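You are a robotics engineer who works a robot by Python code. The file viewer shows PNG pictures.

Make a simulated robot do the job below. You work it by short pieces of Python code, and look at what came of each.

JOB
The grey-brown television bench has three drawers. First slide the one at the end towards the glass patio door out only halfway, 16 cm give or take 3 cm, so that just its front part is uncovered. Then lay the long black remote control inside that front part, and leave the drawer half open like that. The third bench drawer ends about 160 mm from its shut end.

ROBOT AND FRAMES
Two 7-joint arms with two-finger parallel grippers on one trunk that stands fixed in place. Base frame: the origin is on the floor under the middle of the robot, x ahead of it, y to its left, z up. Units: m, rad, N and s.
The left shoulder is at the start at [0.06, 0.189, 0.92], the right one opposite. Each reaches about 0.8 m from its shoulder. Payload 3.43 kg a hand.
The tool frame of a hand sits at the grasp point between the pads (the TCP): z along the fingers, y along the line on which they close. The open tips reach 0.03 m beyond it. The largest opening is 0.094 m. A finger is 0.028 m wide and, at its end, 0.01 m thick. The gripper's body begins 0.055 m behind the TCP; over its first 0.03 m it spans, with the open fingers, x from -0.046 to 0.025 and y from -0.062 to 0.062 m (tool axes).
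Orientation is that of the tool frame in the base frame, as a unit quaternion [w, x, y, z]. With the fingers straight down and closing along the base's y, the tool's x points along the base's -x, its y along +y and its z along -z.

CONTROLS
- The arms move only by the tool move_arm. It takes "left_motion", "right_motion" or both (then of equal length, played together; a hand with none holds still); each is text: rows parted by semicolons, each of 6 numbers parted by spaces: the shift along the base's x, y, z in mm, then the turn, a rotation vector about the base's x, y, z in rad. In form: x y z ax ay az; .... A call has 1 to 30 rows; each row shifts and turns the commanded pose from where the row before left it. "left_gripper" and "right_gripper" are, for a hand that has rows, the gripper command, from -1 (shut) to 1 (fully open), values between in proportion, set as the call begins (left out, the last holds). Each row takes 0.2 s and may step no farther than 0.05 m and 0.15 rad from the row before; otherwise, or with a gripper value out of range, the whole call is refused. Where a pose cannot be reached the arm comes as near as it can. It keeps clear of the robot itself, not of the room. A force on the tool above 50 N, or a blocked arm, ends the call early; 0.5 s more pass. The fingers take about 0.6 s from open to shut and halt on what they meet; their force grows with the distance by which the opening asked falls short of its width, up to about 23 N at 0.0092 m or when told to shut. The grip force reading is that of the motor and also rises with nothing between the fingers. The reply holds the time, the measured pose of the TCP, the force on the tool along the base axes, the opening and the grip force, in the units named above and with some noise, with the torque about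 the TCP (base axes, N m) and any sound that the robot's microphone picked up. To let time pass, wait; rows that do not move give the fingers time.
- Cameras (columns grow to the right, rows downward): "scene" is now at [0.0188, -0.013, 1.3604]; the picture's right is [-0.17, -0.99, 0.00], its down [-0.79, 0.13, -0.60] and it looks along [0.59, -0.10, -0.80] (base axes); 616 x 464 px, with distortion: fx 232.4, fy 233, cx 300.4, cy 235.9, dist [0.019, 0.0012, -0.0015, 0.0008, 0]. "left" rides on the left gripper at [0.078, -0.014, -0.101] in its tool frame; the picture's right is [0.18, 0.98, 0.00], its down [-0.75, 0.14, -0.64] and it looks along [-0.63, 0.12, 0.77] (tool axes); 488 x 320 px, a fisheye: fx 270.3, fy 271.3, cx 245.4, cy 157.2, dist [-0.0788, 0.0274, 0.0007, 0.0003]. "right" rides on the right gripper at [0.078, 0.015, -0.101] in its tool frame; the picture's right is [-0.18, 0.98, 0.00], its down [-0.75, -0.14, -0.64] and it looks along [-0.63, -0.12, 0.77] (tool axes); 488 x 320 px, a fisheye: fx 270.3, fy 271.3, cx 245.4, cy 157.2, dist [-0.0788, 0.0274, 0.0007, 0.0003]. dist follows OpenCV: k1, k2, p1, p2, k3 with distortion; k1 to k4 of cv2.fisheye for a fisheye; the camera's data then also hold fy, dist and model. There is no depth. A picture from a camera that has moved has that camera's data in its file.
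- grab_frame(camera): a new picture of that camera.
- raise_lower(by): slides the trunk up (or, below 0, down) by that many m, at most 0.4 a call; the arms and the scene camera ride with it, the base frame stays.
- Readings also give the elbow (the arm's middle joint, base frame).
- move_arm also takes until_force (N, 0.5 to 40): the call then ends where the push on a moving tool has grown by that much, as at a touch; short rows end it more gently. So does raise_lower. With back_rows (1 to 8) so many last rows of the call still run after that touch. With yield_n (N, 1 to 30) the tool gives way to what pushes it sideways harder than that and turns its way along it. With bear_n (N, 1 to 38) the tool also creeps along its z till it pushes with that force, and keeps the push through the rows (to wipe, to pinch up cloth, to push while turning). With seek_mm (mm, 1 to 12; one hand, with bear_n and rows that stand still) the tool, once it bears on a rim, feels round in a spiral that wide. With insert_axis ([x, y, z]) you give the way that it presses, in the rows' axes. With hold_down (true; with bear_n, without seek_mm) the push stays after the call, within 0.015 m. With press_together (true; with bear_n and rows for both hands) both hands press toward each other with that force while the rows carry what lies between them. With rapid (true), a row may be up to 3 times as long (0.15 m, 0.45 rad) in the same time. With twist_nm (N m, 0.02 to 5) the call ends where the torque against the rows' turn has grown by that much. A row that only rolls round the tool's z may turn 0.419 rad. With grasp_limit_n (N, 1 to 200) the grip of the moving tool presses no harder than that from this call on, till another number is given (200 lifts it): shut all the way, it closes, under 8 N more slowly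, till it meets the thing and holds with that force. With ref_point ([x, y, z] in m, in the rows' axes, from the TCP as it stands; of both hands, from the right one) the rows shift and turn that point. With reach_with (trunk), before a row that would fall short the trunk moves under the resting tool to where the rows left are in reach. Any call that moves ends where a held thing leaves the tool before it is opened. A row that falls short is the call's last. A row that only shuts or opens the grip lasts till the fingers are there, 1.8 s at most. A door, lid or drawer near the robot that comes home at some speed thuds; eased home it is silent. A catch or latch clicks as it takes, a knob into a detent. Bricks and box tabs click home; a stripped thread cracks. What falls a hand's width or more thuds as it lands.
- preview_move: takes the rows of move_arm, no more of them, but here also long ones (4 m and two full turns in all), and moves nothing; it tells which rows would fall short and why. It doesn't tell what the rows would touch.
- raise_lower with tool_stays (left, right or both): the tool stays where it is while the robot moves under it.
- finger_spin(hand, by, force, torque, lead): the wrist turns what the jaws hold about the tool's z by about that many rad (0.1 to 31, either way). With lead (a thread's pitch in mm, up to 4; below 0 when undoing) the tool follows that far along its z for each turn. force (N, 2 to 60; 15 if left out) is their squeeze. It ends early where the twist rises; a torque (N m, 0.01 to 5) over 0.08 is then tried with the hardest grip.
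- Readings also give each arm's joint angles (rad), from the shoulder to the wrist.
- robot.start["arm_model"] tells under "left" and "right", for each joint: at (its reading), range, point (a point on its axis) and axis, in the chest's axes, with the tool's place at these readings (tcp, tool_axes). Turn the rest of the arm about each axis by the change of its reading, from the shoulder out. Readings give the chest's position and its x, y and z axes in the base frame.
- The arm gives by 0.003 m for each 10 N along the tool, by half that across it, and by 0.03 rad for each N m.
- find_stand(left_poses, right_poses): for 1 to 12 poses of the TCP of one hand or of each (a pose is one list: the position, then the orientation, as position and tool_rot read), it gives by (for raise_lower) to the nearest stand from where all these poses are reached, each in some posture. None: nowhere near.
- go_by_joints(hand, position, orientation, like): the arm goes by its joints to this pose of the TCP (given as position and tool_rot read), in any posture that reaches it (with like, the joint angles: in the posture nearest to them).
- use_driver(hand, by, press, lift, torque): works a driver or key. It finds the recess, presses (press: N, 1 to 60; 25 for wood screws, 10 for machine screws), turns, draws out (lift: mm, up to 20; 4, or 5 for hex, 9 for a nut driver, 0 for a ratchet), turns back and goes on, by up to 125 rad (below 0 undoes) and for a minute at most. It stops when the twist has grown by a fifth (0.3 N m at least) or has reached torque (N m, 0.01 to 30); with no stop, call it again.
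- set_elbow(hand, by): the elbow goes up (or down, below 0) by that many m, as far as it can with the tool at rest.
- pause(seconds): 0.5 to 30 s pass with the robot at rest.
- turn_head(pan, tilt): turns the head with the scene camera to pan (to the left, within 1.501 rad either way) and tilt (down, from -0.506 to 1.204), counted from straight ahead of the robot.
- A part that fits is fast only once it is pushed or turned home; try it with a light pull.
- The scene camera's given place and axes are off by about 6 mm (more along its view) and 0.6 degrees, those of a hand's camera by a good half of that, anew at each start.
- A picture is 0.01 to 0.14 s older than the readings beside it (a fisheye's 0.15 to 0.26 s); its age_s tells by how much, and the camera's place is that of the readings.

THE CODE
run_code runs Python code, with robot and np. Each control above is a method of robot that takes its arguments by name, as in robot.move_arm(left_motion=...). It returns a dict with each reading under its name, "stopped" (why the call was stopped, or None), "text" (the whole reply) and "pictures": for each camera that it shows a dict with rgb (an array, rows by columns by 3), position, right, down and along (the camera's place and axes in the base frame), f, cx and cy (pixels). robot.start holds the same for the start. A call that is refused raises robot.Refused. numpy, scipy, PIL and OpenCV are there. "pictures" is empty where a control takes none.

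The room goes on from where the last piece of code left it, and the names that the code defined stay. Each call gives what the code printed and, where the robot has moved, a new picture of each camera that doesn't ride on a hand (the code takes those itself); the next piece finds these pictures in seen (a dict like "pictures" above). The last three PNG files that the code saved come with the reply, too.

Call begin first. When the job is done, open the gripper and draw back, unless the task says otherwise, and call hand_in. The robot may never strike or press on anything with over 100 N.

Request:
begin()

```text
The code runs in /workdir/runs/start0.
t: 0.0
left_position: [0.458, 0.158, 0.8669]
left_tool_rot: [0.0, -0.001, 1.0, 0.0]
left_ft_force: [0.8, 0.7, -0.2]
left_ft_torque: [0.01, -0.03, -0.02]
left_gripper_width: 0.0941
left_gripper_force: 0.1
left_joint angles: [-0.077, 0.424, -0.049, 1.805, 0.0, 0.96, 0.077]
left_elbow: [0.2155, 0.1753, 1.2019]
right_position: [0.4113, -0.1604, 0.8483]
right_tool_rot: [0.0, 0.0, 1.0, 0.0]
right_ft_force: [0.7, 0.3, -0.1]
right_ft_torque: [0.0, -0.01, 0.0]
right_gripper_width: 0.094
right_gripper_force: 0.0
right_joint angles: [-0.084, 0.072, 0.445, 1.745, -0.002, 0.88, 0.086]
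right_elbow: [0.1779, -0.1797, 1.2004]
trunk travel left (down, up): [-0.492, 0.498]
chest position: [0.002, -0.001, 0.9198]
chest axes: [[1.0, 0.0, -0.0015], [0.0, 1.0, 0.0], [0.0015, 0.0, 1.0]]
head pan, tilt: [-0.168, 0.922]
at 0 s; pictures: scene
```

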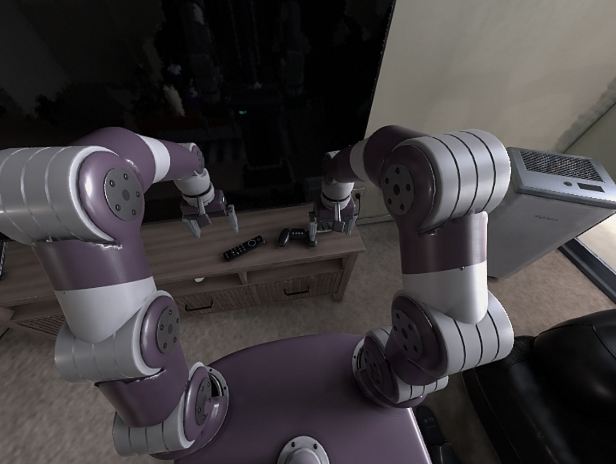

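```python
from PIL import Image
import cv2, json
print(robot.start.keys())
print(robot.start['arm_model'])
def save(p,name,scale=2,crop=None):
    im=p['rgb'] if isinstance(p,dict) else p
    if crop is not None:
        x0,y0,x1,y1=crop; im=im[y0:y1,x0:x1]
    im=cv2.resize(np.ascontiguousarray(im),None,fx=scale,fy=scale,interpolation=cv2.INTER_CUBIC)
    Image.fromarray(im).save(name)
def grab(c):
    r=robot.grab_frame(camera=c)
    return r['pictures'][c]
s0=grab('scene'); l0=grab('left'); r0=grab('right')
print({k:v for k,v in s0.items() if k!='rgb'})
print({k:v for k,v in l0.items() if k!='rgb'})
save(s0,'s.png',4,(130,170,400,350)); save(l0,'l.png'); save(r0,'r.png')
```

```text
dict_keys(['stopped', 'text', 't', 'left_position', 'left_tool_rot', 'left_ft_force', 'left_ft_torque', 'left_gripper_width', 'left_gripper_force', 'left_joint angles', 'left_elbow', 'right_position', 'right_tool_rot', 'right_ft_force', 'right_ft_torque', 'right_gripper_width', 'right_gripper_force', 'right_joint angles', 'right_elbow', 'trunk travel left (down, up)', 'chest position', 'chest axes', 'head pan, tilt', 'pictures', 'arm_model'])
{'left': {'at': [-0.07697, 0.42464, -0.04835, 1.80502, 0.0, 0.95941, 0.07714], 'range': [[-2.25147, 2.25147], [-0.31416, 2.70526], [-0.45379, 1.65806], [0.03491, 2.56563], [-2.86234, 2.86234], [-2.00713, 0.95993], [-3.00197, 3.00197]], 'point': [[0.0588, 0.1888, -0.0995], [0.0587, 0.1888, 0.0005], [0.1237, 0.1838, 0.1452], [0.2138, 0.1768, 0.2803], [0.3043, 0.1698, 0.2592], [0.4548, 0.1582, 0.154], [0.4549, 0.1582, 0.084]], 'axis': [[-0.0015, 0.0, 1.0], [0.077, 0.997, 0.0001], [0.077, 0.997, 0.0001], [0.077, 0.997, 0.0001], [-0.8178, 0.0631, 0.5721], [0.077, 0.997, 0.0002], [-0.0023, 0.0, 1.0]], 'slides': [False, False, False, False, False, False, False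], 'tcp': [0.4552, 0.1582, -0.051], 'tool_axes': [[-1.0, 0.0, -0.0023], [0.0, 1.0, 0.0], [0.0023, 0.0, -1.0]]}, 'right': {'at': [-0.08465, 0.07086, 0.44454, 1.74603, -0.00105, 0.87947, 0.08552], 'range': [[-2.25147, 2.25147], [-0.31416, 2.70526], [-0.45379, 1.65806], [0.03491, 2.56563], [-2.86234, 2.86234], [-2.00713, 0.95993], [-3.00197, 3.00197]], 'point': [[0.0588, -0.1888, -0.0995], [0.0587, -0.1888, 0.0005], [0.0696, -0.1879, 0.1589], [0.1775, -0.1787, 0.2801], [0.266, -0.1712, 0.2518], [0.4075, -0.1592, 0.1349], [0.4076, -0.1593, 0.0649]], 'axis': [[0.0015, 0.0, -1.0], [-0.0845, 0.9964, -0.0001], [-0.0845, 0.9964, -0.0001], [-0.0845, 0.9964, -0.0001], [0.7691, 0.0651, -0.6358], [-0.0851, 0.9964, -0.0009], [0.0024, -0.0007, -1.0]], 'slides': [False, False, False, False, False, False, False], 'tcp': [0.4079, -0.1594, -0.0701], 'tool_axes': [[-1.0, 0.0003, -0.0024], [0.0003, 1.0, -0.0007], [0.0024, -0.0007, -1.0]]}}
{'position': array([ 0.0188, -0.013 ,  1.3604]), 'right': array([-1.665e-01, -9.860e-01,  2.000e-04]), 'down': array([-0.7864,  0.1327, -0.6032]), 'along': array([ 0.5948, -0.1006, -0.7976]), 'f': 232.4, 'cx': 300.4, 'cy': 235.9, 'fy': 233.0, 'dist': array([ 0.019 ,  0.0012, -0.0015,  0.0008,  0.    ]), 'model': 'radial', 'age_s': 0.041}
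{'position': array([0.3798, 0.146 , 0.9685]), 'right': array([-1.851e-01,  9.827e-01, -7.000e-04]), 'down': array([0.7541, 0.1424, 0.6411]), 'along': array([ 0.6302,  0.1182, -0.7674]), 'f': 270.3, 'cx': 245.4, 'cy': 157.2, 'fy': 271.3, 'dist': array([-0.0788,  0.0274,  0.0007,  0.0003]), 'model': 'fisheye', 'age_s': 0.187}
at 0 s; pictures: s.png, l.png, r.png
```

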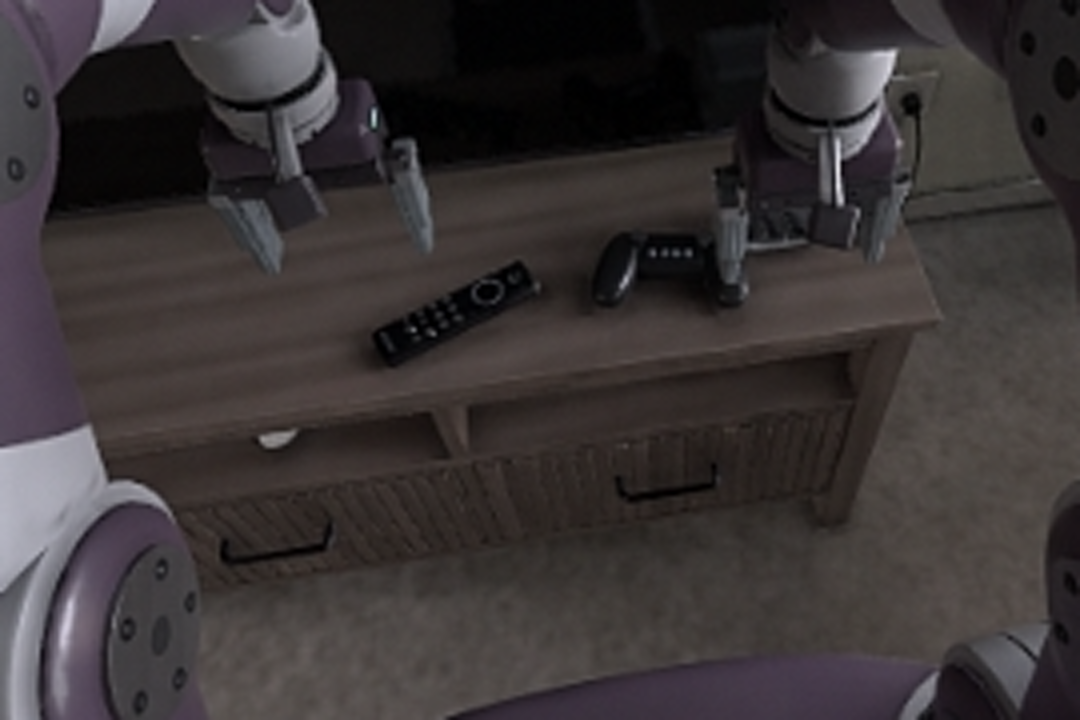

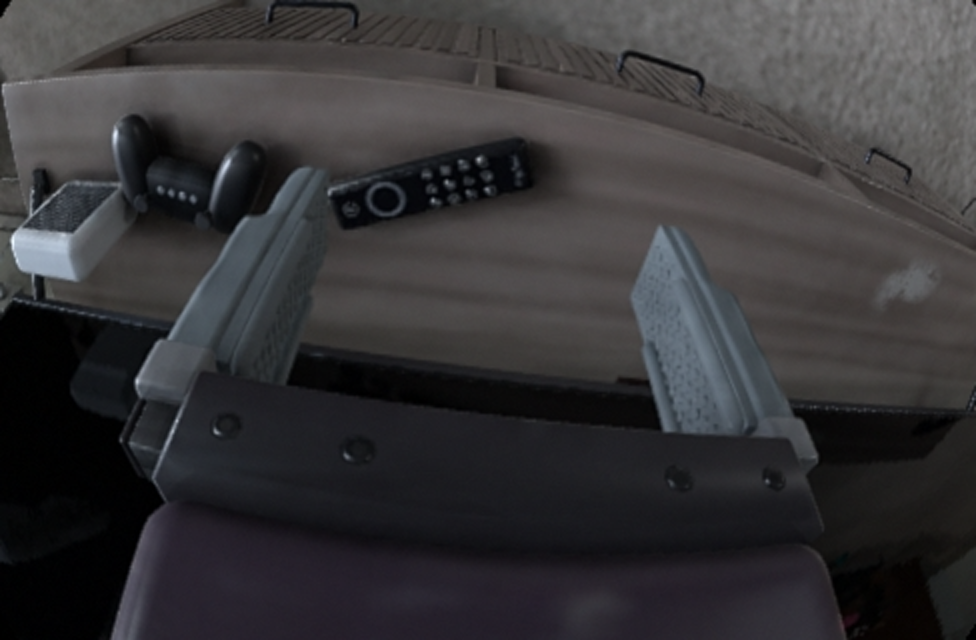

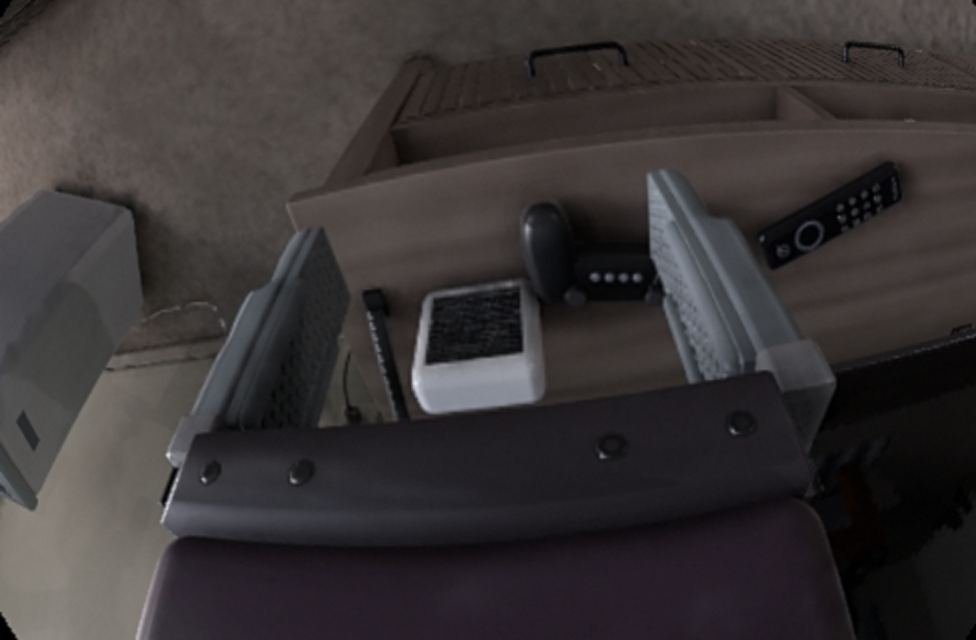

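```python
robot.turn_head(pan=-1.2,tilt=0.35); a=grab('scene'); save(a,'a.png',1.6)
robot.turn_head(pan=1.2,tilt=0.35); b=grab('scene'); save(b,'b.png',1.6)
robot.turn_head(pan=0.3,tilt=0.8); c=grab('scene'); save(c,'c.png',1.6)
```

```text
at 6 s; pictures: scene, a.png, b.png, c.png
```

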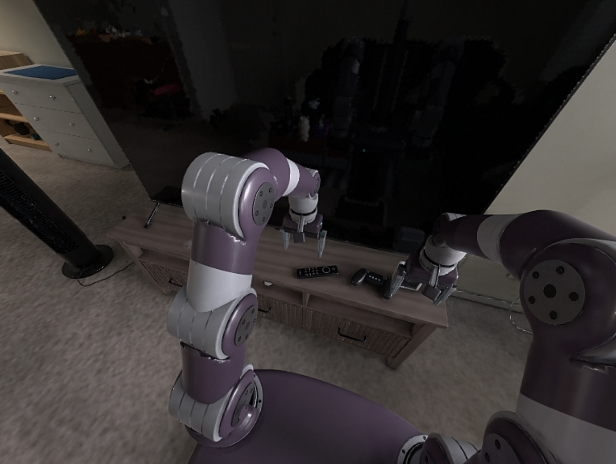

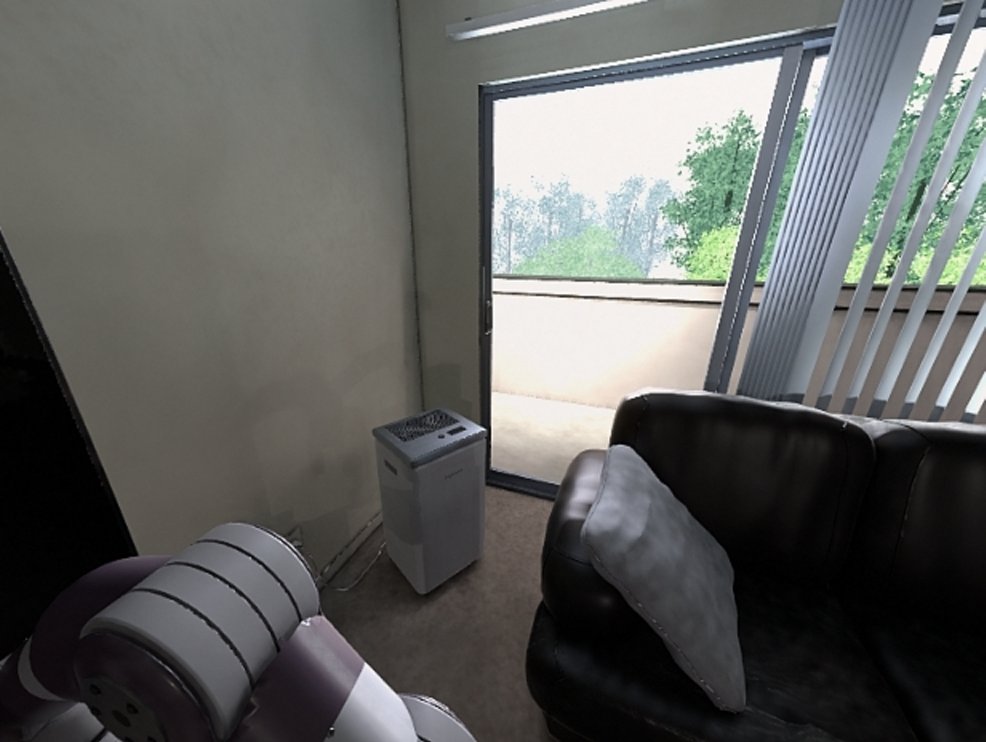

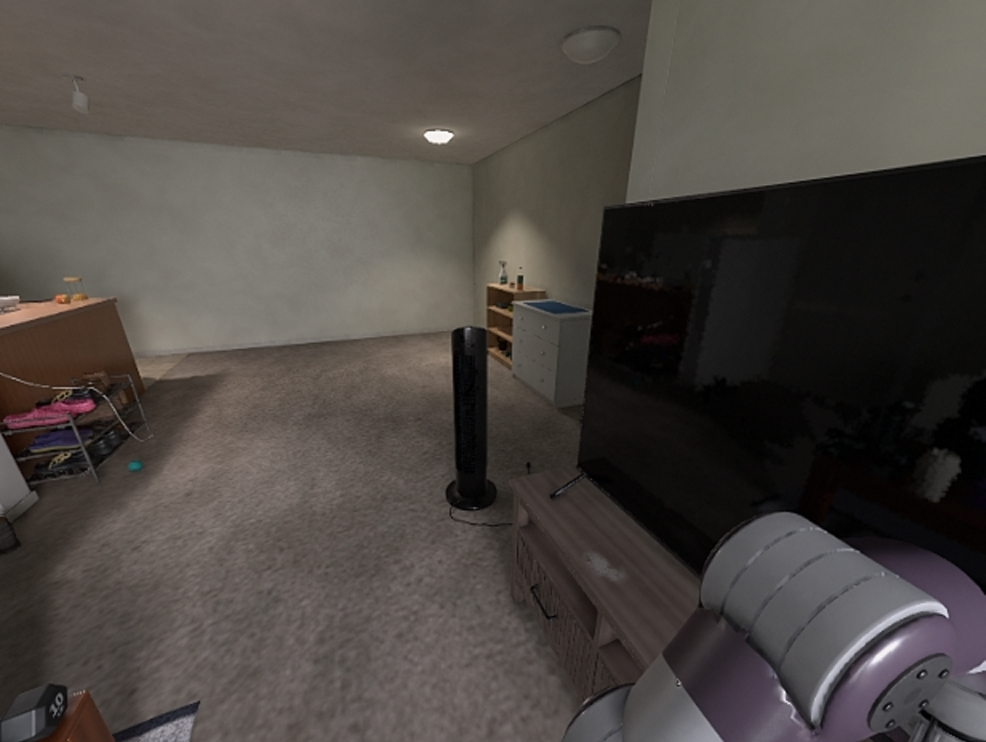

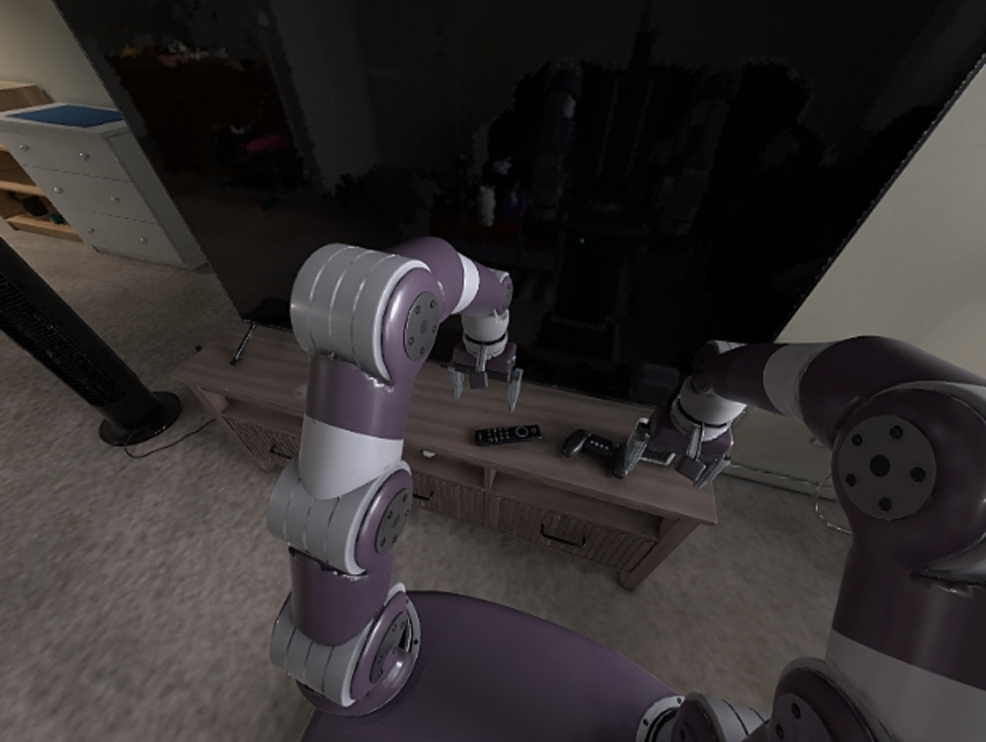

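```python
def ray(p,u,v):
    K=np.array([[p['f'],0,p['cx']],[0,p.get('fy',p['f']),p['cy']],[0,0,1.]])
    pt=np.array([[[u,v]]],dtype=np.float64)
    d=np.array(p['dist'],dtype=np.float64)
    if p['model']=='fisheye': n=cv2.fisheye.undistortPoints(pt,K,d.reshape(4,1))[0,0]
    else: n=cv2.undistortPoints(pt,K,d)[0,0]
    r=n[0]*np.array(p['right'])+n[1]*np.array(p['down'])+np.array(p['along'])
    return np.array(p['position']),r/np.linalg.norm(r)
def proj(p,X):
    X=np.atleast_2d(np.array(X,float))-p['position']
    c=np.stack([X@p['right'],X@p['down'],X@p['along']],1)
    K=np.array([[p['f'],0,p['cx']],[0,p.get('fy',p['f']),p['cy']],[0,0,1.]])
    d=np.array(p['dist'],dtype=np.float64)
    if p['model']=='fisheye': return cv2.fisheye.projectPoints(c.reshape(-1,1,3),np.zeros(3),np.zeros(3),K,d.reshape(4,1))[0].reshape(-1,2)
    return cv2.projectPoints(c.reshape(-1,1,3),np.zeros(3),np.zeros(3),K,d)[0].reshape(-1,2)
def tri(obs):
    A=np.zeros((3,3));b=np.zeros(3);rs=[]
    for p,u,v in obs:
        o,d=ray(p,u,v);M=np.eye(3)-np.outer(d,d);A+=M;b+=M@o;rs.append((o,M))
    X=np.linalg.solve(A,b)
    return X.round(4),[round(float(np.linalg.norm(M@(X-o))),4) for o,M in rs]
def onz(p,u,v,z):
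    o,d=ray(p,u,v);return (o+d*(z-o[2])/d[2]).round(4)
def onx(p,u,v,x):
    o,d=ray(p,u,v);return (o+d*(x-o[0])/d[0]).round(4)
def S(u,v): return (s0,130+(u+.5)/4-.5,170+(v+.5)/4-.5)
def L(u,v,p=None): return (p or l0,(u+.5)/2-.5,(v+.5)/2-.5)
def R(u,v,p=None): return (p or r0,(u+.5)/2-.5,(v+.5)/2-.5)
print('handle R end', tri([S(714,485),L(272,5),R(531,55)]))
print('handle L end', tri([S(628,498),L(354,7),R(622,45)]))
print('handle R root', tri([S(714,466),L(269,21),R(532,75)]))
print('handle L root', tri([S(619,479),L(355,26),R(625,64)]))
print('mid handle R end', tri([S(325,547),L(626,54),R(848,44)]))
print('top corner', tri([S(941,318),L(3,85),R(288,204)]))
print('ring', tri([S(487,292),L(385,199),R(809,235)]))
print('remote c1', tri([S(390,364),L(525,139),R(893,163)]))
print('remote c2', tri([S(372,334),L(533,185),R(902,196)]))
print('remote c3', tri([S(522,262),L(342,228),R(772,268)]))
print('remote c4', tri([S(541,289),L(328,187),R(758,235)]))
print('foot', tri([S(845,524),R(410,58)]))
```

```text
handle R end (array([ 0.4797, -0.1257,  0.2879]), [0.0037, 0.0011, 0.0027])
handle L end (array([ 0.4783, -0.014 ,  0.2939]), [0.0091, 0.0045, 0.0049])
handle R root (array([ 0.5046, -0.1293,  0.2874]), [0.0048, 0.0027, 0.0038])
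handle L root (array([ 0.5059, -0.0096,  0.2882]), [0.0059, 0.0035, 0.0027])
mid handle R end (array([0.4781, 0.3359, 0.2956]), [0.003, 0.0021, 0.0011])
top corner (array([ 0.4989, -0.3577,  0.5639]), [0.0054, 0.0012, 0.0054])
ring (array([0.5908, 0.0957, 0.5894]), [0.0041, 0.0034, 0.0009])
remote c1 (array([0.5244, 0.1935, 0.5836]), [0.0052, 0.0057, 0.0006])
remote c2 (array([0.5573, 0.2083, 0.5909]), [0.004, 0.0039, 0.0005])
remote c3 (array([0.6251, 0.0599, 0.5866]), [0.0055, 0.0037, 0.002])
remote c4 (array([0.5919, 0.0439, 0.5795]), [0.0062, 0.0043, 0.0021])
foot (array([ 0.497, -0.326,  0.039]), [0.0092, 0.0092])
at 6 s; pictures: none, as the robot has not moved
```

```python
from scipy.spatial.transform import Rotation as Rot
def q2R(q): return Rot.from_quat([q[1],q[2],q[3],q[0]])
def R2q(r):
    q=r.as_quat(); return [float(q[3]),float(q[0]),float(q[1]),float(q[2])]
def frame(z,y):
    z=np.array(z,float);z/=np.linalg.norm(z);y=np.array(y,float);y-=z*(y@z);y/=np.linalg.norm(y)
    return Rot.from_matrix(np.stack([np.cross(y,z),y,z],1))
def state(): return robot.grab_frame(camera='scene')
AM=robot.start['arm_model']
def fk(st,h):
    m=AM[h];q=np.array(st[h+'_joint angles'])-np.array(m['at'])
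    Rm=np.eye(3);t=np.zeros(3);pts=[]
    for i in range(7):
        p=np.array(m['point'][i]);a=np.array(m['axis'][i]);a/=np.linalg.norm(a)
        pts.append(Rm@p+t)
        Ri=Rot.from_rotvec(a*q[i]).as_matrix()
        t=t+Rm@(p-Ri@p);Rm=Rm@Ri
    pts.append(Rm@np.array(m['tcp'])+t)
    return (np.array(pts)@np.array(st['chest axes'])+np.array(st['chest position'])).round(3)
def rows(p0,r0_,p1,r1,step=0.03,astep=0.1):
    d=np.array(p1)-np.array(p0);rv=(r1*r0_.inv()).as_rotvec()
    n=int(max(1,np.ceil(np.linalg.norm(d)/step),np.ceil(np.linalg.norm(rv)/astep)))
    return ['%.2f %.2f %.2f %.5f %.5f %.5f'%(*(d/n*1000),*(rv/n))]*n
def show(r,h):
    print('stopped',r['stopped'],'| pos',r[h+'_position'],'rot',r[h+'_tool_rot'],'F',r[h+'_ft_force'],'T',r[h+'_ft_torque'],'w',r[h+'_gripper_width'],'gf',r[h+'_gripper_force'],'q',r[h+'_joint angles'],'chest',r['chest position'])
def plan(h,p,r=None,step=0.03,astep=0.1,st=None):
    st=st or state();p0=st[h+'_position'];rr=q2R(st[h+'_tool_rot'])
    return rows(p0,rr,p,r if r is not None else rr,step,astep)
def goto(h,p,r=None,step=0.03,astep=0.1,grip=None,**kw):
    rw=plan(h,p,r,step,astep)
    for i in range(0,len(rw),30):
        a={h+'_motion':'; '.join(rw[i:i+30])}
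        if grip is not None:a[h+'_gripper']=grip
        res=robot.move_arm(**a,**kw)
        if res['stopped']:break
    show(res,h);return res
def prev(h,p,r=None):
    rw=plan(h,p,r,0.045,0.14)
    print(robot.preview_move(**{h+'_motion':'; '.join(rw)})['text'])
st=state();print(st['text']);print(fk(st,'right'))
for th in (15,25,35,45):
  for sg in (1,-1):
    t=np.radians(th);r=frame([np.cos(t),0,-np.sin(t)],[sg*np.sin(t),0,sg*np.cos(t)])
    poses=[[x,-0.07,0.295]+R2q(r) for x in (0.47,0.39,0.31,0.27)]
    print(th,sg,robot.find_stand(right_poses=poses)['text'])
```

```text
taken
Traceback (most recent call last):
  File "code4", line 41, in <module>
    st=state();print(st['text']);print(fk(st,'right'))
                                       ~~^^^^^^^^^^^^
  File "code4", line 12, in fk
    m=AM[h];q=np.array(st[h+'_joint angles'])-np.array(m['at'])
                       ~~^^^^^^^^^^^^^^^^^^^
KeyError: 'right_joint angles'
at 6 s; pictures: none, as the robot has not moved
```

```python
def state(): return robot.pause(seconds=0.5)
st=state();print(st['text']);print(fk(st,'right'))
for th in (15,25,35,45):
  for sg in (1,-1):
    t=np.radians(th);r=frame([np.cos(t),0,-np.sin(t)],[sg*np.sin(t),0,sg*np.cos(t)])
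    poses=[[x,-0.07,0.295]+R2q(r) for x in (0.47,0.39,0.31,0.27)]
    print(th,sg,robot.find_stand(right_poses=poses)['text'])
```

```text
t: 6.4
left_position: [0.4579, 0.1582, 0.867]
left_tool_rot: [-0.001, -0.001, 1.0, 0.0]
left_ft_force: [0.3, 0.4, 0.1]
left_mean force: [-0.2, -0.09, -0.24]
left_ft_torque: [-0.01, 0.02, 0.0]
left_gripper_width: 0.0941
left_gripper_force: 0.0
left_joint angles: [-0.077, 0.424, -0.049, 1.805, 0.0, 0.962, 0.077]
left_elbow: [0.2155, 0.1753, 1.2019]
right_position: [0.4112, -0.1602, 0.8485]
right_tool_rot: [-0.001, 0.0, 1.0, 0.0]
right_ft_force: [-0.7, 0.6, 0.4]
right_mean force: [0.36, 0.31, -0.17]
right_ft_torque: [-0.03, -0.01, 0.01]
right_gripper_width: 0.094
right_gripper_force: 0.1
right_joint angles: [-0.086, 0.072, 0.443, 1.745, -0.002, 0.881, 0.086]
right_elbow: [0.1779, -0.1797, 1.2004]
trunk travel left (down, up): [-0.492, 0.498]
chest position: [0.0019, -0.001, 0.9198]
chest axes: [[1.0, 0.0, -0.0015], [0.0, 1.0, 0.0], [0.0015, 0.0, 1.0]]
head pan, tilt: [0.3, 0.798]
[[ 0.061 -0.19   0.82 ]
 [ 0.061 -0.19   0.92 ]
 [ 0.072 -0.189  1.079]
 [ 0.18  -0.18   1.2  ]
 [ 0.268 -0.172  1.171]
 [ 0.41  -0.16   1.054]
 [ 0.41  -0.16   0.984]
 [ 0.41  -0.16   0.849]]
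15 1 by: None
15 -1 by: None
25 1 by: None
25 -1 by: None
35 1 by: None
35 -1 by: None
45 1 by: None
45 -1 by: None
at 6 s; pictures: scene
```

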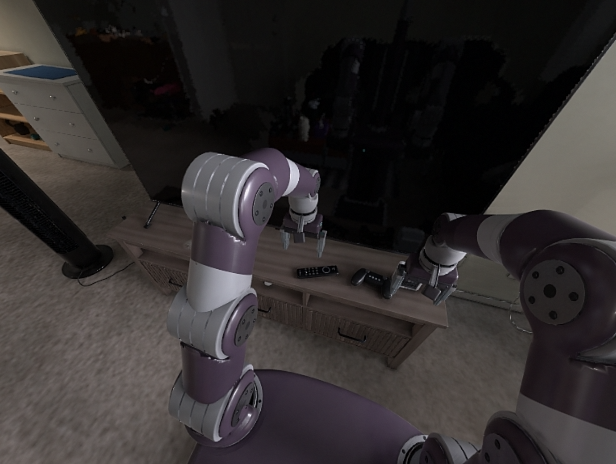

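```python
def ori(th,sg=1,yaw=0):
    t=np.radians(th);return Rot.from_euler('z',yaw,degrees=True)*frame([np.cos(t),0,-np.sin(t)],[sg*np.sin(t),0,sg*np.cos(t)])
for th in (20,35,45,60,75):
  for sg in (1,):
    r=ori(th,sg)
    print(th,sg,[robot.find_stand(right_poses=[[x,-0.07,0.295]+R2q(r)])['text'] for x in (0.47,0.39,0.31,0.27)])
prev('right',[0.43,-0.07,0.33],ori(45,1))
```

```text
20 1 ['by: -0.2', 'by: -0.2', 'by: None', 'by: None']
35 1 ['by: -0.2', 'by: -0.1', 'by: None', 'by: None']
45 1 ['by: -0.1', 'by: -0.1', 'by: None', 'by: None']
60 1 ['by: -0.1', 'by: -0.1', 'by: -0.1', 'by: None']
75 1 ['by: -0.2', 'by: -0.1', 'by: -0.1', 'by: -0.1']
right hand would fall short: row 8, 9, 10, 11, 12, 13 (row 8: joint 3, 5 at its end (1 is at the shoulder); short by 0.008 m and 0.035 rad; another posture of the arm reaches the last pose; with reach_with the robot looks for a place from which the rows are in reach)
at 7 s; pictures: scene
```

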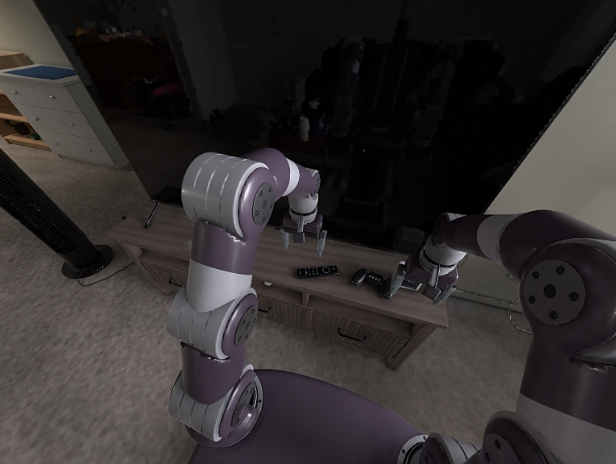

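```python
def ori2(th,sg=1,phi=0):
    r=ori(th,sg); ax=r.apply([0,1,0])*sg
    return Rot.from_rotvec(ax*np.radians(phi))*r
for th in (30,40,50,55,60):
  for phi in (0,15,30):
    r=ori2(th,1,phi);z=r.apply([0,0,1])
    out=[]
    for y in (-0.07,-0.095):
        B=np.array([0.479,y,0.29]);E=B-[0.165,0,0]
        out.append([robot.find_stand(right_poses=[list(map(float,p))+R2q(r) for p in ps])['text'] for ps in ([B-z*0.012,E-z*0.012],[B-z*0.012,E-z*0.012,E-z*0.05])])
    print(th,phi,z.round(2),out)
```

```text
30 0 [ 0.87  0.   -0.5 ] [['by: None', 'by: None'], ['by: -0.2', 'by: -0.2']]
30 15 [ 0.84  0.26 -0.48] [['by: -0.2', 'by: -0.2'], ['by: -0.2', 'by: None']]
30 30 [ 0.75  0.5  -0.43] [['by: -0.2', 'by: -0.2'], ['by: -0.2', 'by: -0.2']]
40 0 [ 0.77  0.   -0.64] [['by: None', 'by: None'], ['by: None', 'by: None']]
40 15 [ 0.74  0.26 -0.62] [['by: -0.2', 'by: None'], ['by: -0.1', 'by: -0.1']]
40 30 [ 0.66  0.5  -0.56] [['by: -0.2', 'by: -0.2'], ['by: -0.2', 'by: -0.2']]
50 0 [ 0.64  0.   -0.77] [['by: None', 'by: None'], ['by: -0.1', 'by: -0.1']]
50 15 [ 0.62  0.26 -0.74] [['by: -0.1', 'by: -0.1'], ['by: -0.1', 'by: -0.1']]
50 30 [ 0.56  0.5  -0.66] [['by: -0.2', 'by: -0.2'], ['by: -0.2', 'by: -0.2']]
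55 0 [ 0.57  0.   -0.82] [['by: -0.1', 'by: -0.1'], ['by: -0.1', 'by: -0.1']]
55 15 [ 0.55  0.26 -0.79] [['by: -0.1', 'by: -0.1'], ['by: -0.1', 'by: -0.1']]
55 30 [ 0.5   0.5  -0.71] [['by: -0.2', 'by: -0.2'], ['by: -0.2', 'by: -0.2']]
60 0 [ 0.5   0.   -0.87] [['by: -0.1', 'by: -0.1'], ['by: -0.1', 'by: -0.1']]
60 15 [ 0.48  0.26 -0.84] [['by: -0.1', 'by: -0.1'], ['by: -0.1', 'by: -0.1']]
60 30 [ 0.43  0.5  -0.75] [['by: -0.2', 'by: -0.2'], ['by: -0.2', 'by: -0.2']]
at 7 s; pictures: scene
```

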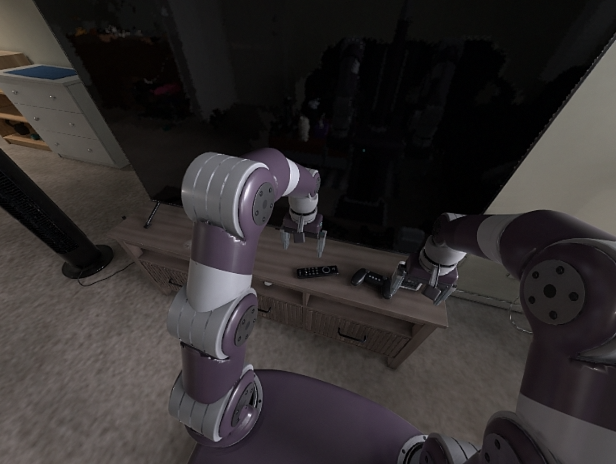

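```python
from scipy.optimize import least_squares
def fkq(h,q,chest):
    m=AM[h];dq=np.array(q)-np.array(m['at'])
    Rm=np.eye(3);t=np.zeros(3);pts=[]
    for i in range(7):
        p=np.array(m['point'][i]);a=np.array(m['axis'][i]);a=a/np.linalg.norm(a)
        pts.append(Rm@p+t)
        Ri=Rot.from_rotvec(a*dq[i]).as_matrix()
        t=t+Rm@(p-Ri@p);Rm=Rm@Ri
    pts.append(Rm@np.array(m['tcp'])+t)
    return np.array(pts)+np.array(chest),Rot.from_matrix(Rm@np.array(m['tool_axes']).T)
def ik(h,p,r,chest,q0,w=0.003):
    rg=np.array(AM[h]['range']);q0=np.clip(np.array(q0,float),rg[:,0]+1e-3,rg[:,1]-1e-3)
    def f(q):
        P,Rr=fkq(h,q,chest)
        return np.r_[P[-1]-p,0.3*(Rr*r.inv()).as_rotvec(),w*(q-q0)]
    s=least_squares(f,q0,bounds=(rg[:,0],rg[:,1]))
    return s.x,float(np.linalg.norm(f(s.x)[:6]))
res=robot.raise_lower(by=-0.15);show(res,'right');show(res,'left')
ch=res['chest position']
np.set_printoptions(precision=3,suppress=True,linewidth=160)
for sg in (1,-1):
  r=ori2(45,sg,18)
  q=[0,1.0,0.6,1.5,0,-0.8,0]
  for p in ([0.40,-0.11,0.40],[0.47,-0.08,0.30],[0.39,-0.08,0.30],[0.305,-0.08,0.30]):
    q,e=ik('right',np.array(p),r,ch,q);P,_=fkq('right',q,ch)
    print(sg,p,q,round(e,4),'elbow',P[3],'wrist',P[5])
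```

```text
stopped None | pos [0.4098, -0.1597, 0.699] rot [-0.001, 0.0, 1.0, 0.0] F [0.1, 0.2, 0.1] T [0.0, -0.01, -0.01] w 0.094 gf 0.1 q [-0.084, 0.075, 0.44, 1.751, -0.002, 0.876, 0.086] chest [0.0016, 0.0, 0.7711]
stopped None | pos [0.4583, 0.1591, 0.7176] rot [-0.001, -0.001, 1.0, 0.0] F [0.3, 0.3, 0.0] T [0.04, 0.02, 0.0] w 0.0941 gf 0.0 q [-0.077, 0.424, -0.044, 1.803, 0.0, 0.958, 0.077] chest [0.0016, 0.0, 0.7711]
1 [0.4, -0.11, 0.4] [-0.076  0.976  0.771  1.817 -0.276 -1.235  1.719] 0.0001 elbow [ 0.341 -0.167  0.799] wrist [ 0.262 -0.173  0.538]
1 [0.47, -0.08, 0.3] [-0.166  1.382  0.572  1.37  -0.231 -1.009  1.815] 0.0 elbow [ 0.347 -0.141  0.71 ] wrist [ 0.332 -0.143  0.438]
1 [0.39, -0.08, 0.3] [-0.233  1.357  0.718  1.494 -0.154 -1.253  1.785] 0.0 elbow [ 0.33  -0.125  0.699] wrist [ 0.252 -0.143  0.438]
1 [0.305, -0.08, 0.3] [-0.404  1.399  0.861  1.553 -0.021 -1.503  1.854] 0.0 elbow [ 0.297 -0.088  0.671] wrist [ 0.167 -0.143  0.438]
-1 [0.4, -0.11, 0.4] [-0.077  0.878  0.929  1.707 -0.28  -1.186 -1.407] 0.0001 elbow [ 0.328 -0.168  0.803] wrist [ 0.262 -0.173  0.538]
-1 [0.47, -0.08, 0.3] [-0.166  1.318  0.711  1.262 -0.236 -0.976 -1.317] 0.0 elbow [ 0.337 -0.142  0.711] wrist [ 0.332 -0.143  0.438]
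-1 [0.39, -0.08, 0.3] [-0.233  1.283  0.863  1.383 -0.156 -1.213 -1.349] 0.0 elbow [ 0.32  -0.127  0.702] wrist [ 0.252 -0.143  0.438]
-1 [0.305, -0.08, 0.3] [-0.404  1.316  1.009  1.44  -0.02  -1.455 -1.286] 0.0 elbow [ 0.286 -0.092  0.678] wrist [ 0.167 -0.143  0.438]
at 9 s; pictures: scene
```

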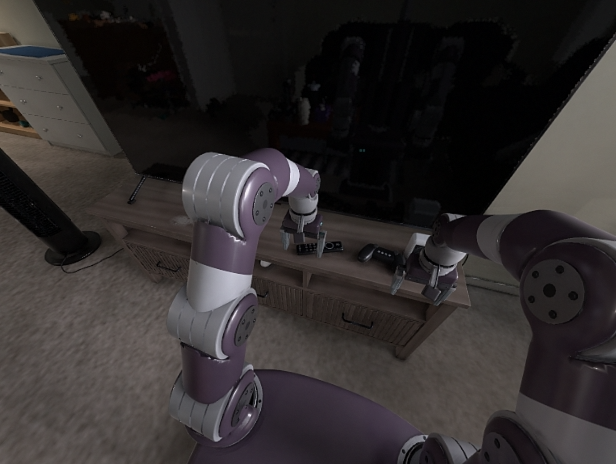

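```python
DOWN=frame([0,0,-1],[0,1,0])
prev('right',[0.37,-0.15,0.45],DOWN)
res=goto('right',[0.37,-0.15,0.45],DOWN)
r1=grab('right');save(r1,'r1.png')
```

```text
every row is in reach
stopped None | pos [0.3686, -0.1505, 0.4511] rot [0.0, 0.0, 1.0, 0.0] F [-0.2, 0.6, 0.5] T [-0.02, -0.01, 0.02] w 0.094 gf 0.1 q [-0.124, 0.489, 0.815, 1.691, -0.005, 0.145, 0.129] chest [0.0016, 0.0, 0.7711]
at 13 s; pictures: scene, r1.png
```

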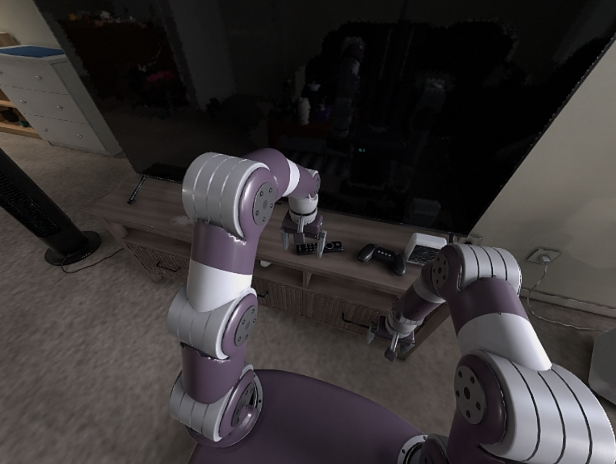

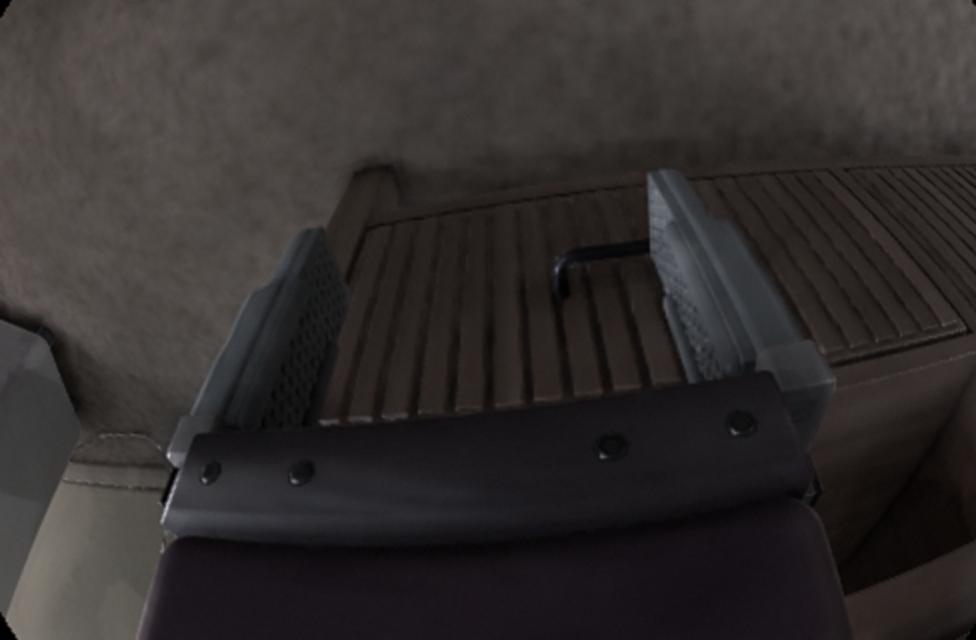

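```python
res=goto('right',[0.41,-0.075,0.42],DOWN);robot.pause(seconds=0.5)
r2=grab('right')
P60=Rot.from_euler('y',-25,degrees=True)*DOWN
prev('right',[0.39,-0.075,0.31],DOWN)
res=goto('right',[0.39,-0.075,0.31],DOWN);robot.pause(seconds=0.5)
r3=grab('right')
def bright(p,g=0.6):
    im=p['rgb'] if isinstance(p,dict) else p
    return (255*(im/255.)**g).astype(np.uint8)
save(bright(r2),'r2.png');save(bright(r3),'r3.png')
```

```text
stopped None | pos [0.4109, -0.072, 0.4212] rot [0.002, 0.001, 1.0, -0.002] F [0.8, -0.4, 0.5] T [0.03, 0.03, -0.01] w 0.094 gf 0.0 q [-0.325, 0.709, 0.726, 1.447, -0.017, 0.257, 0.342] chest [0.0018, 0.0002, 0.7711]
every row is in reach
stopped None | pos [0.3913, -0.0762, 0.3074] rot [-0.003, 0.001, 1.0, 0.001] F [0.2, -0.7, -0.1] T [0.02, -0.01, 0.0] w 0.094 gf 0.0 q [-0.325, 1.059, 0.747, 1.218, 0.045, 0.119, 0.283] chest [0.0018, 0.0003, 0.7711]
at 18 s; pictures: scene, r2.png, r3.png
```

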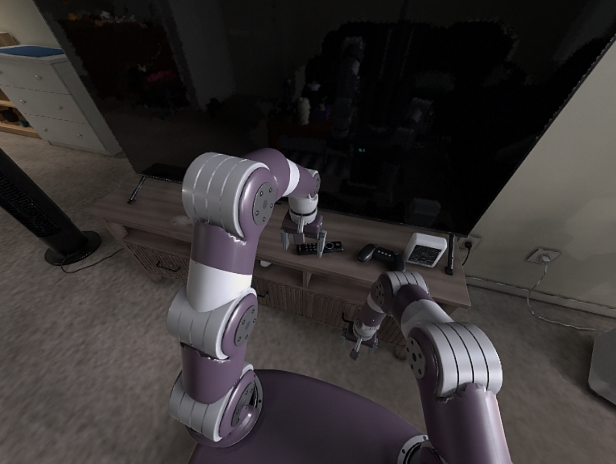

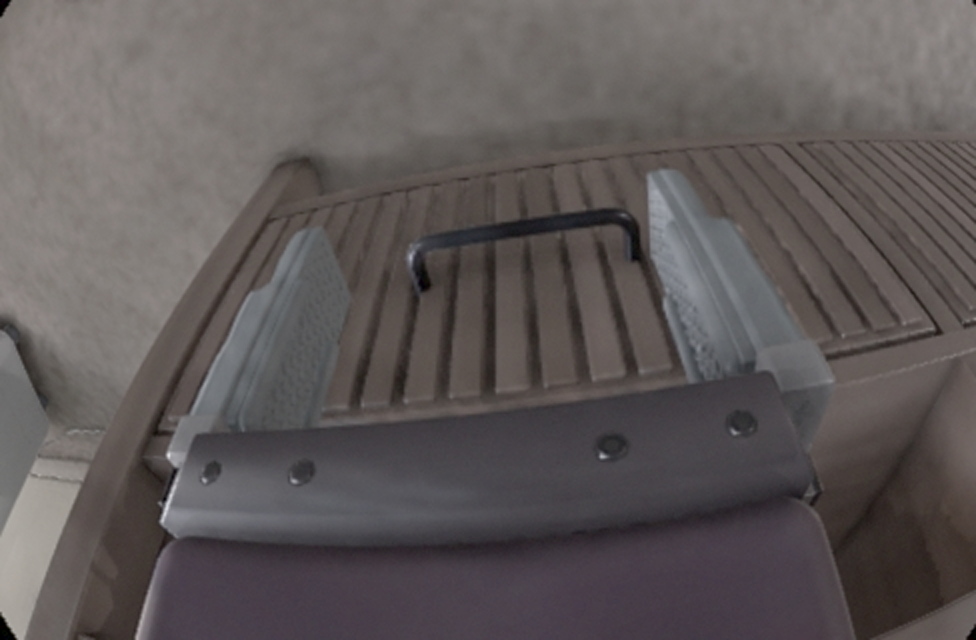

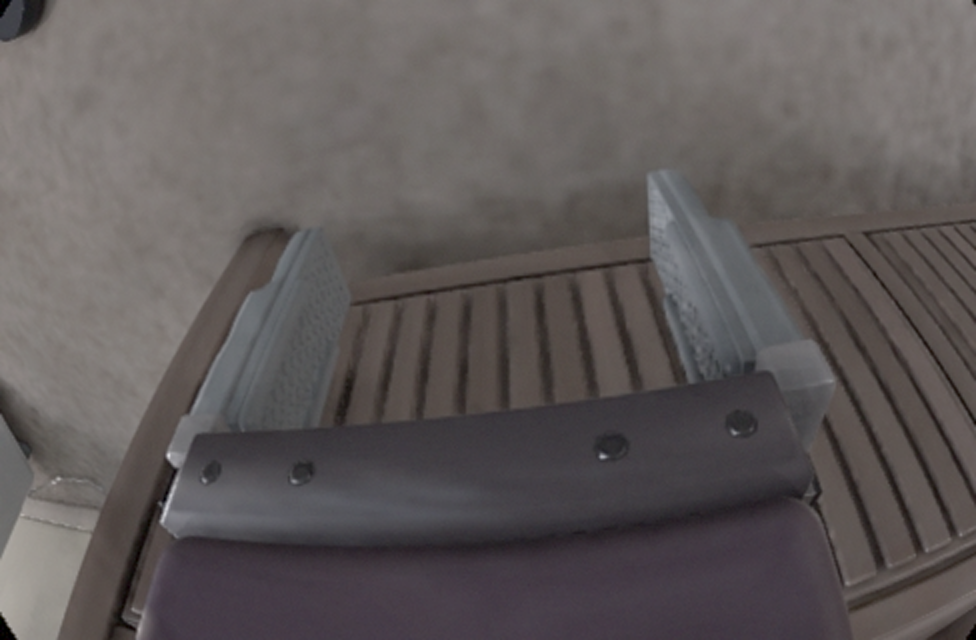

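```python
n=np.array([np.sin(0.325),-np.cos(0.325),0])
Rp=Rot.from_rotvec(n*np.radians(40))*DOWN
print(Rp.apply([0,0,1]))
prev('right',[0.40,-0.075,0.32],Rp)
res=goto('right',[0.40,-0.075,0.32],Rp);robot.pause(seconds=0.5)
r4=grab('right');save(bright(r4),'r4.png')
print(fk(res,'right'))
```

```text
[ 0.609  0.205 -0.766]
every row is in reach
stopped None | pos [0.3998, -0.0752, 0.3201] rot [0.326, 0.0, 0.939, 0.111] F [-0.1, 0.2, 0.7] T [-0.01, 0.02, 0.04] w 0.094 gf 0.0 q [-0.318, 0.787, 1.491, 0.941, -0.007, -0.784, 0.325] chest [0.0009, 0.0009, 0.7665]
[[ 0.06  -0.188  0.667]
 [ 0.06  -0.188  0.767]
 [ 0.166 -0.153  0.879]
 [ 0.26  -0.122  0.749]
 [ 0.286 -0.113  0.661]
 [ 0.273 -0.118  0.477]
 [ 0.316 -0.103  0.424]
 [ 0.399 -0.075  0.321]]
at 22 s; pictures: scene, r4.png
```

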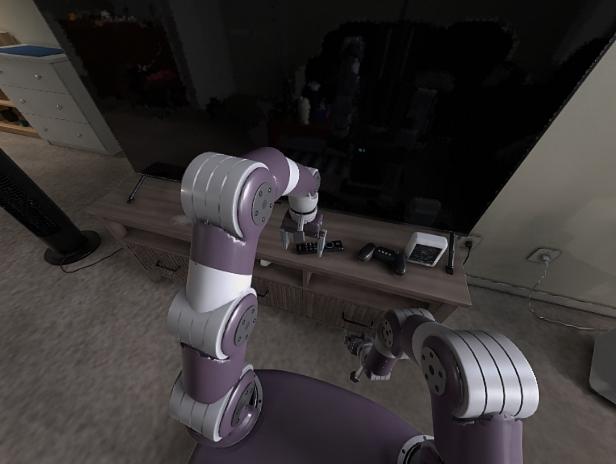

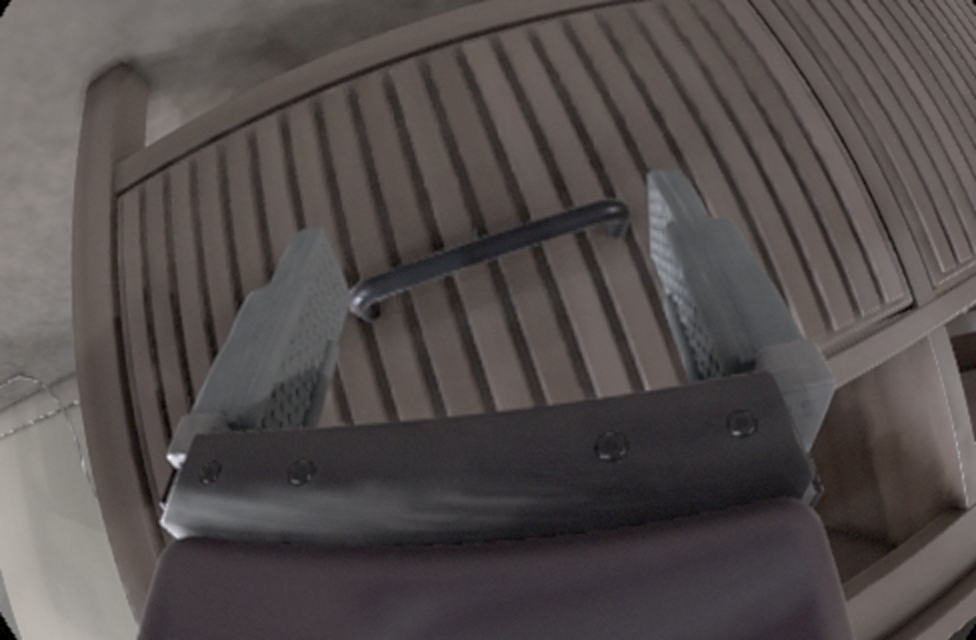

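```python
print('root R',tri([R(423,286,r2),R(371,314,r4),R(563,295,r1)]))
print('root L',tri([R(635,256,r2),R(617,231,r4)]))
print('bend R',tri([R(418,249,r2),R(360,297,r4),R(565,262,r1)]))
print('bend L',tri([R(623,217,r2),R(615,210,r4)]))
print('front top L',tri([R(939,332,r2),R(914,303,r4)]))
print('front bot R',tri([R(270,219,r2),R(116,195,r4),R(368,228,r1)]))
print('front bot L',tri([R(782,146,r2),R(845,235,r3),R(829,169,r1)]))
# bar as a line: intersect planes
def plane(p,a,b):
    o,d1=ray(*R(*a,p));_,d2=ray(*R(*b,p));n=np.cross(d1,d2);n/=np.linalg.norm(n);return n,n@o
n1,c1=plane(r2,(440,240),(600,217));n2,c2=plane(r4,(385,285),(590,215))
for y in (-0.11,-0.07,-0.03):
    print(y,np.linalg.solve(np.array([n1[[0,2]],n2[[0,2]]]),[c1-n1[1]*y,c2-n2[1]*y]))
save(bright(r2),'r2c.png',6,(190,90,340,170));save(bright(r4),'r4c.png',6,(165,90,330,175))
```

```text
root R (array([ 0.504, -0.128,  0.283]), [0.0013, 0.0006, 0.0009])
root L (array([ 0.504, -0.01 ,  0.284]), [0.0012, 0.0012])
bend R (array([ 0.48 , -0.125,  0.282]), [0.0012, 0.0012, 0.0007])
bend L (array([ 0.479, -0.015,  0.283]), [0.0007, 0.0007])
front top L (array([0.511, 0.151, 0.373]), [0.0004, 0.0004])
front bot R (array([ 0.509, -0.287,  0.141]), [0.0025, 0.0014, 0.0024])
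front bot L (array([0.517, 0.163, 0.131]), [0.0006, 0.0017, 0.0013])
-0.11 [0.476 0.283]
-0.07 [0.477 0.282]
-0.03 [0.477 0.282]
at 22 s; pictures: r2c.png, r4c.png
```

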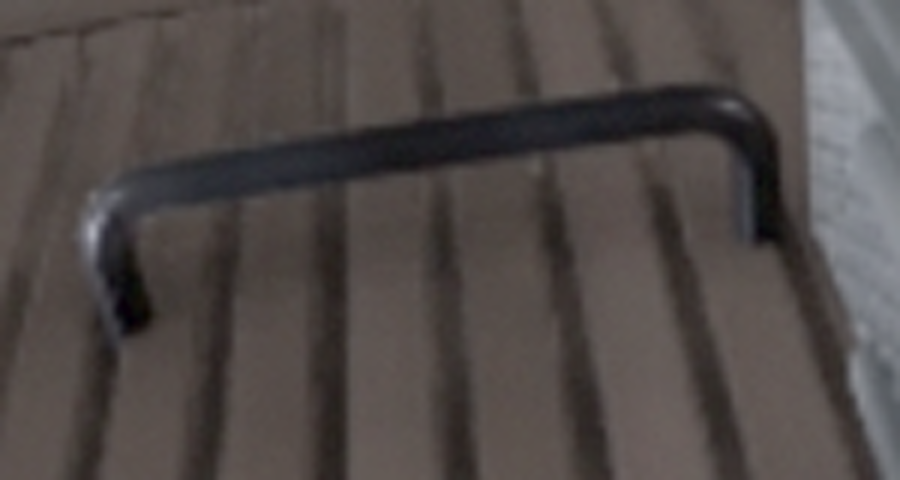

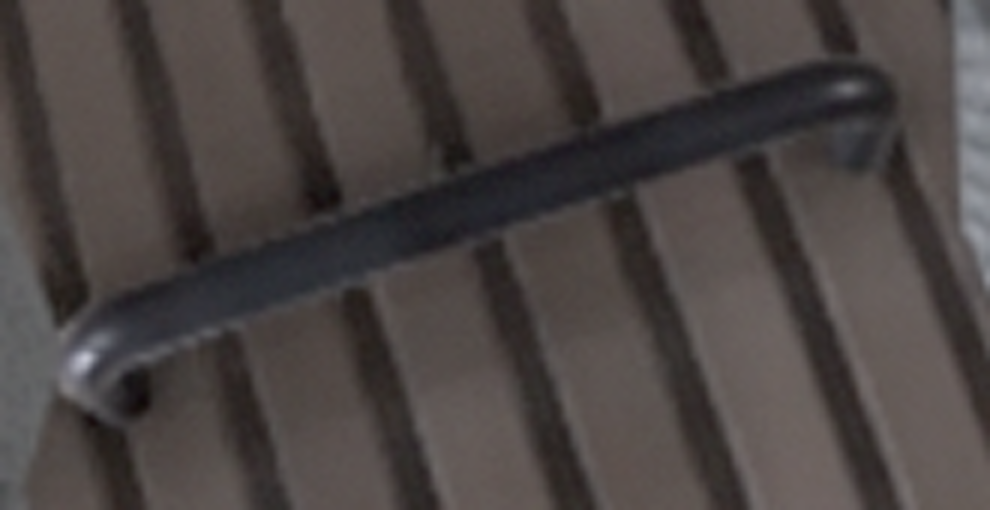

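```python
st=state()
B=np.array([0.477,-0.078,0.282])
for sg in (1,-1):
  for th,phi in ((45,15),(45,20),(48,15)):
    r=ori2(th,sg,phi);z=r.apply([0,0,1]);G=B-z*0.018
    p0=st['right_position'];rr=q2R(st['right_tool_rot'])
    seq=[G-z*0.05,G,G-[0.17,0,0],G-[0.17,0,0]-z*0.03]
    rw=[]
    for p in seq:
        rw+=rows(p0,rr,p,r,0.045,0.14);p0=p;rr=r
    print(sg,th,phi,len(rw),robot.preview_move(right_motion='; '.join(rw))['text'])
```

```text
1 45 15 18 every row is in reach
1 45 20 18 every row is in reach
1 48 15 18 every row is in reach
-1 45 15 19 every row is in reach
-1 45 20 20 every row is in reach
-1 48 15 19 every row is in reach
at 22 s; pictures: scene
```

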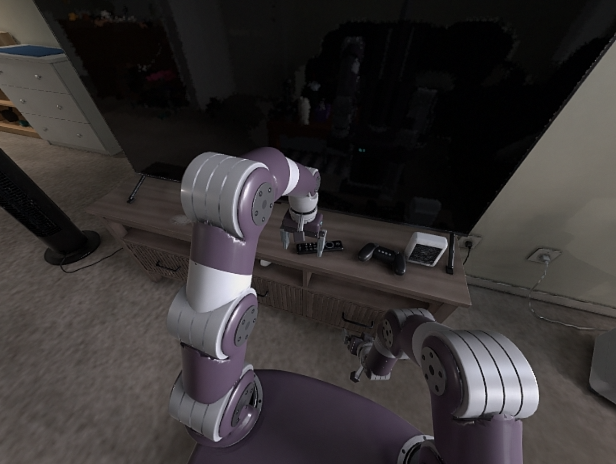

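```python
RG=ori2(45,-1,15);zg=RG.apply([0,0,1]);G=B-zg*0.018
def gw(w): return float(np.clip(w/0.094*2-1,-1,1))
res=goto('right',[0.39,-0.09,0.34],RG,grip=gw(0.022))
res=goto('right',G-zg*0.03,RG,step=0.015);res=robot.pause(seconds=0.5);show(res,'right')
r5=grab('right')
def mark(p,pts,g=0.6,scale=2,crop=None):
    im=cv2.resize(bright(p,g),None,fx=scale,fy=scale,interpolation=cv2.INTER_CUBIC)
    for u,v in proj(p,pts): cv2.circle(im,(int((u+.5)*scale),int((v+.5)*scale)),3,(255,0,0),-1)
    if crop is not None:
        x0,y0,x1,y1=[int(c*scale) for c in crop];im=im[y0:y1,x0:x1]
    return im
Image.fromarray(mark(r5,[[0.477,y,0.282] for y in (-0.12,-0.1,-0.078,-0.05,-0.02)])).save('r5.png')
print(G,G-zg*0.03)
```

```text
stopped None | pos [0.3906, -0.0911, 0.3406] rot [-0.353, 0.685, -0.61, 0.183] F [0.7, 0.8, -0.3] T [0.03, 0.05, 0.04] w 0.0219 gf 0.0 q [-0.229, 0.784, 1.487, 1.061, -0.115, -1.011, -1.353] chest [0.0017, 0.0004, 0.7698]
stopped None | pos [0.4447, -0.0902, 0.3146] rot [-0.354, 0.684, -0.611, 0.185] F [0.4, 0.7, 0.1] T [0.0, 0.04, 0.04] w 0.0219 gf 0.0 q [-0.182, 0.977, 1.326, 0.885, -0.173, -0.869, -1.332] chest [0.0018, 0.0004, 0.7698]
stopped None | pos [0.4443, -0.0901, 0.3148] rot [-0.354, 0.684, -0.611, 0.185] F [0.1, -1.1, -1.1] T [-0.05, 0.0, -0.01] w 0.0219 gf 0.1 q [-0.183, 0.976, 1.328, 0.887, -0.173, -0.869, -1.333] chest [0.0018, 0.0004, 0.7698]
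[ 0.465 -0.083  0.294] [ 0.444 -0.09   0.315]
at 29 s; pictures: scene, r5.png
```

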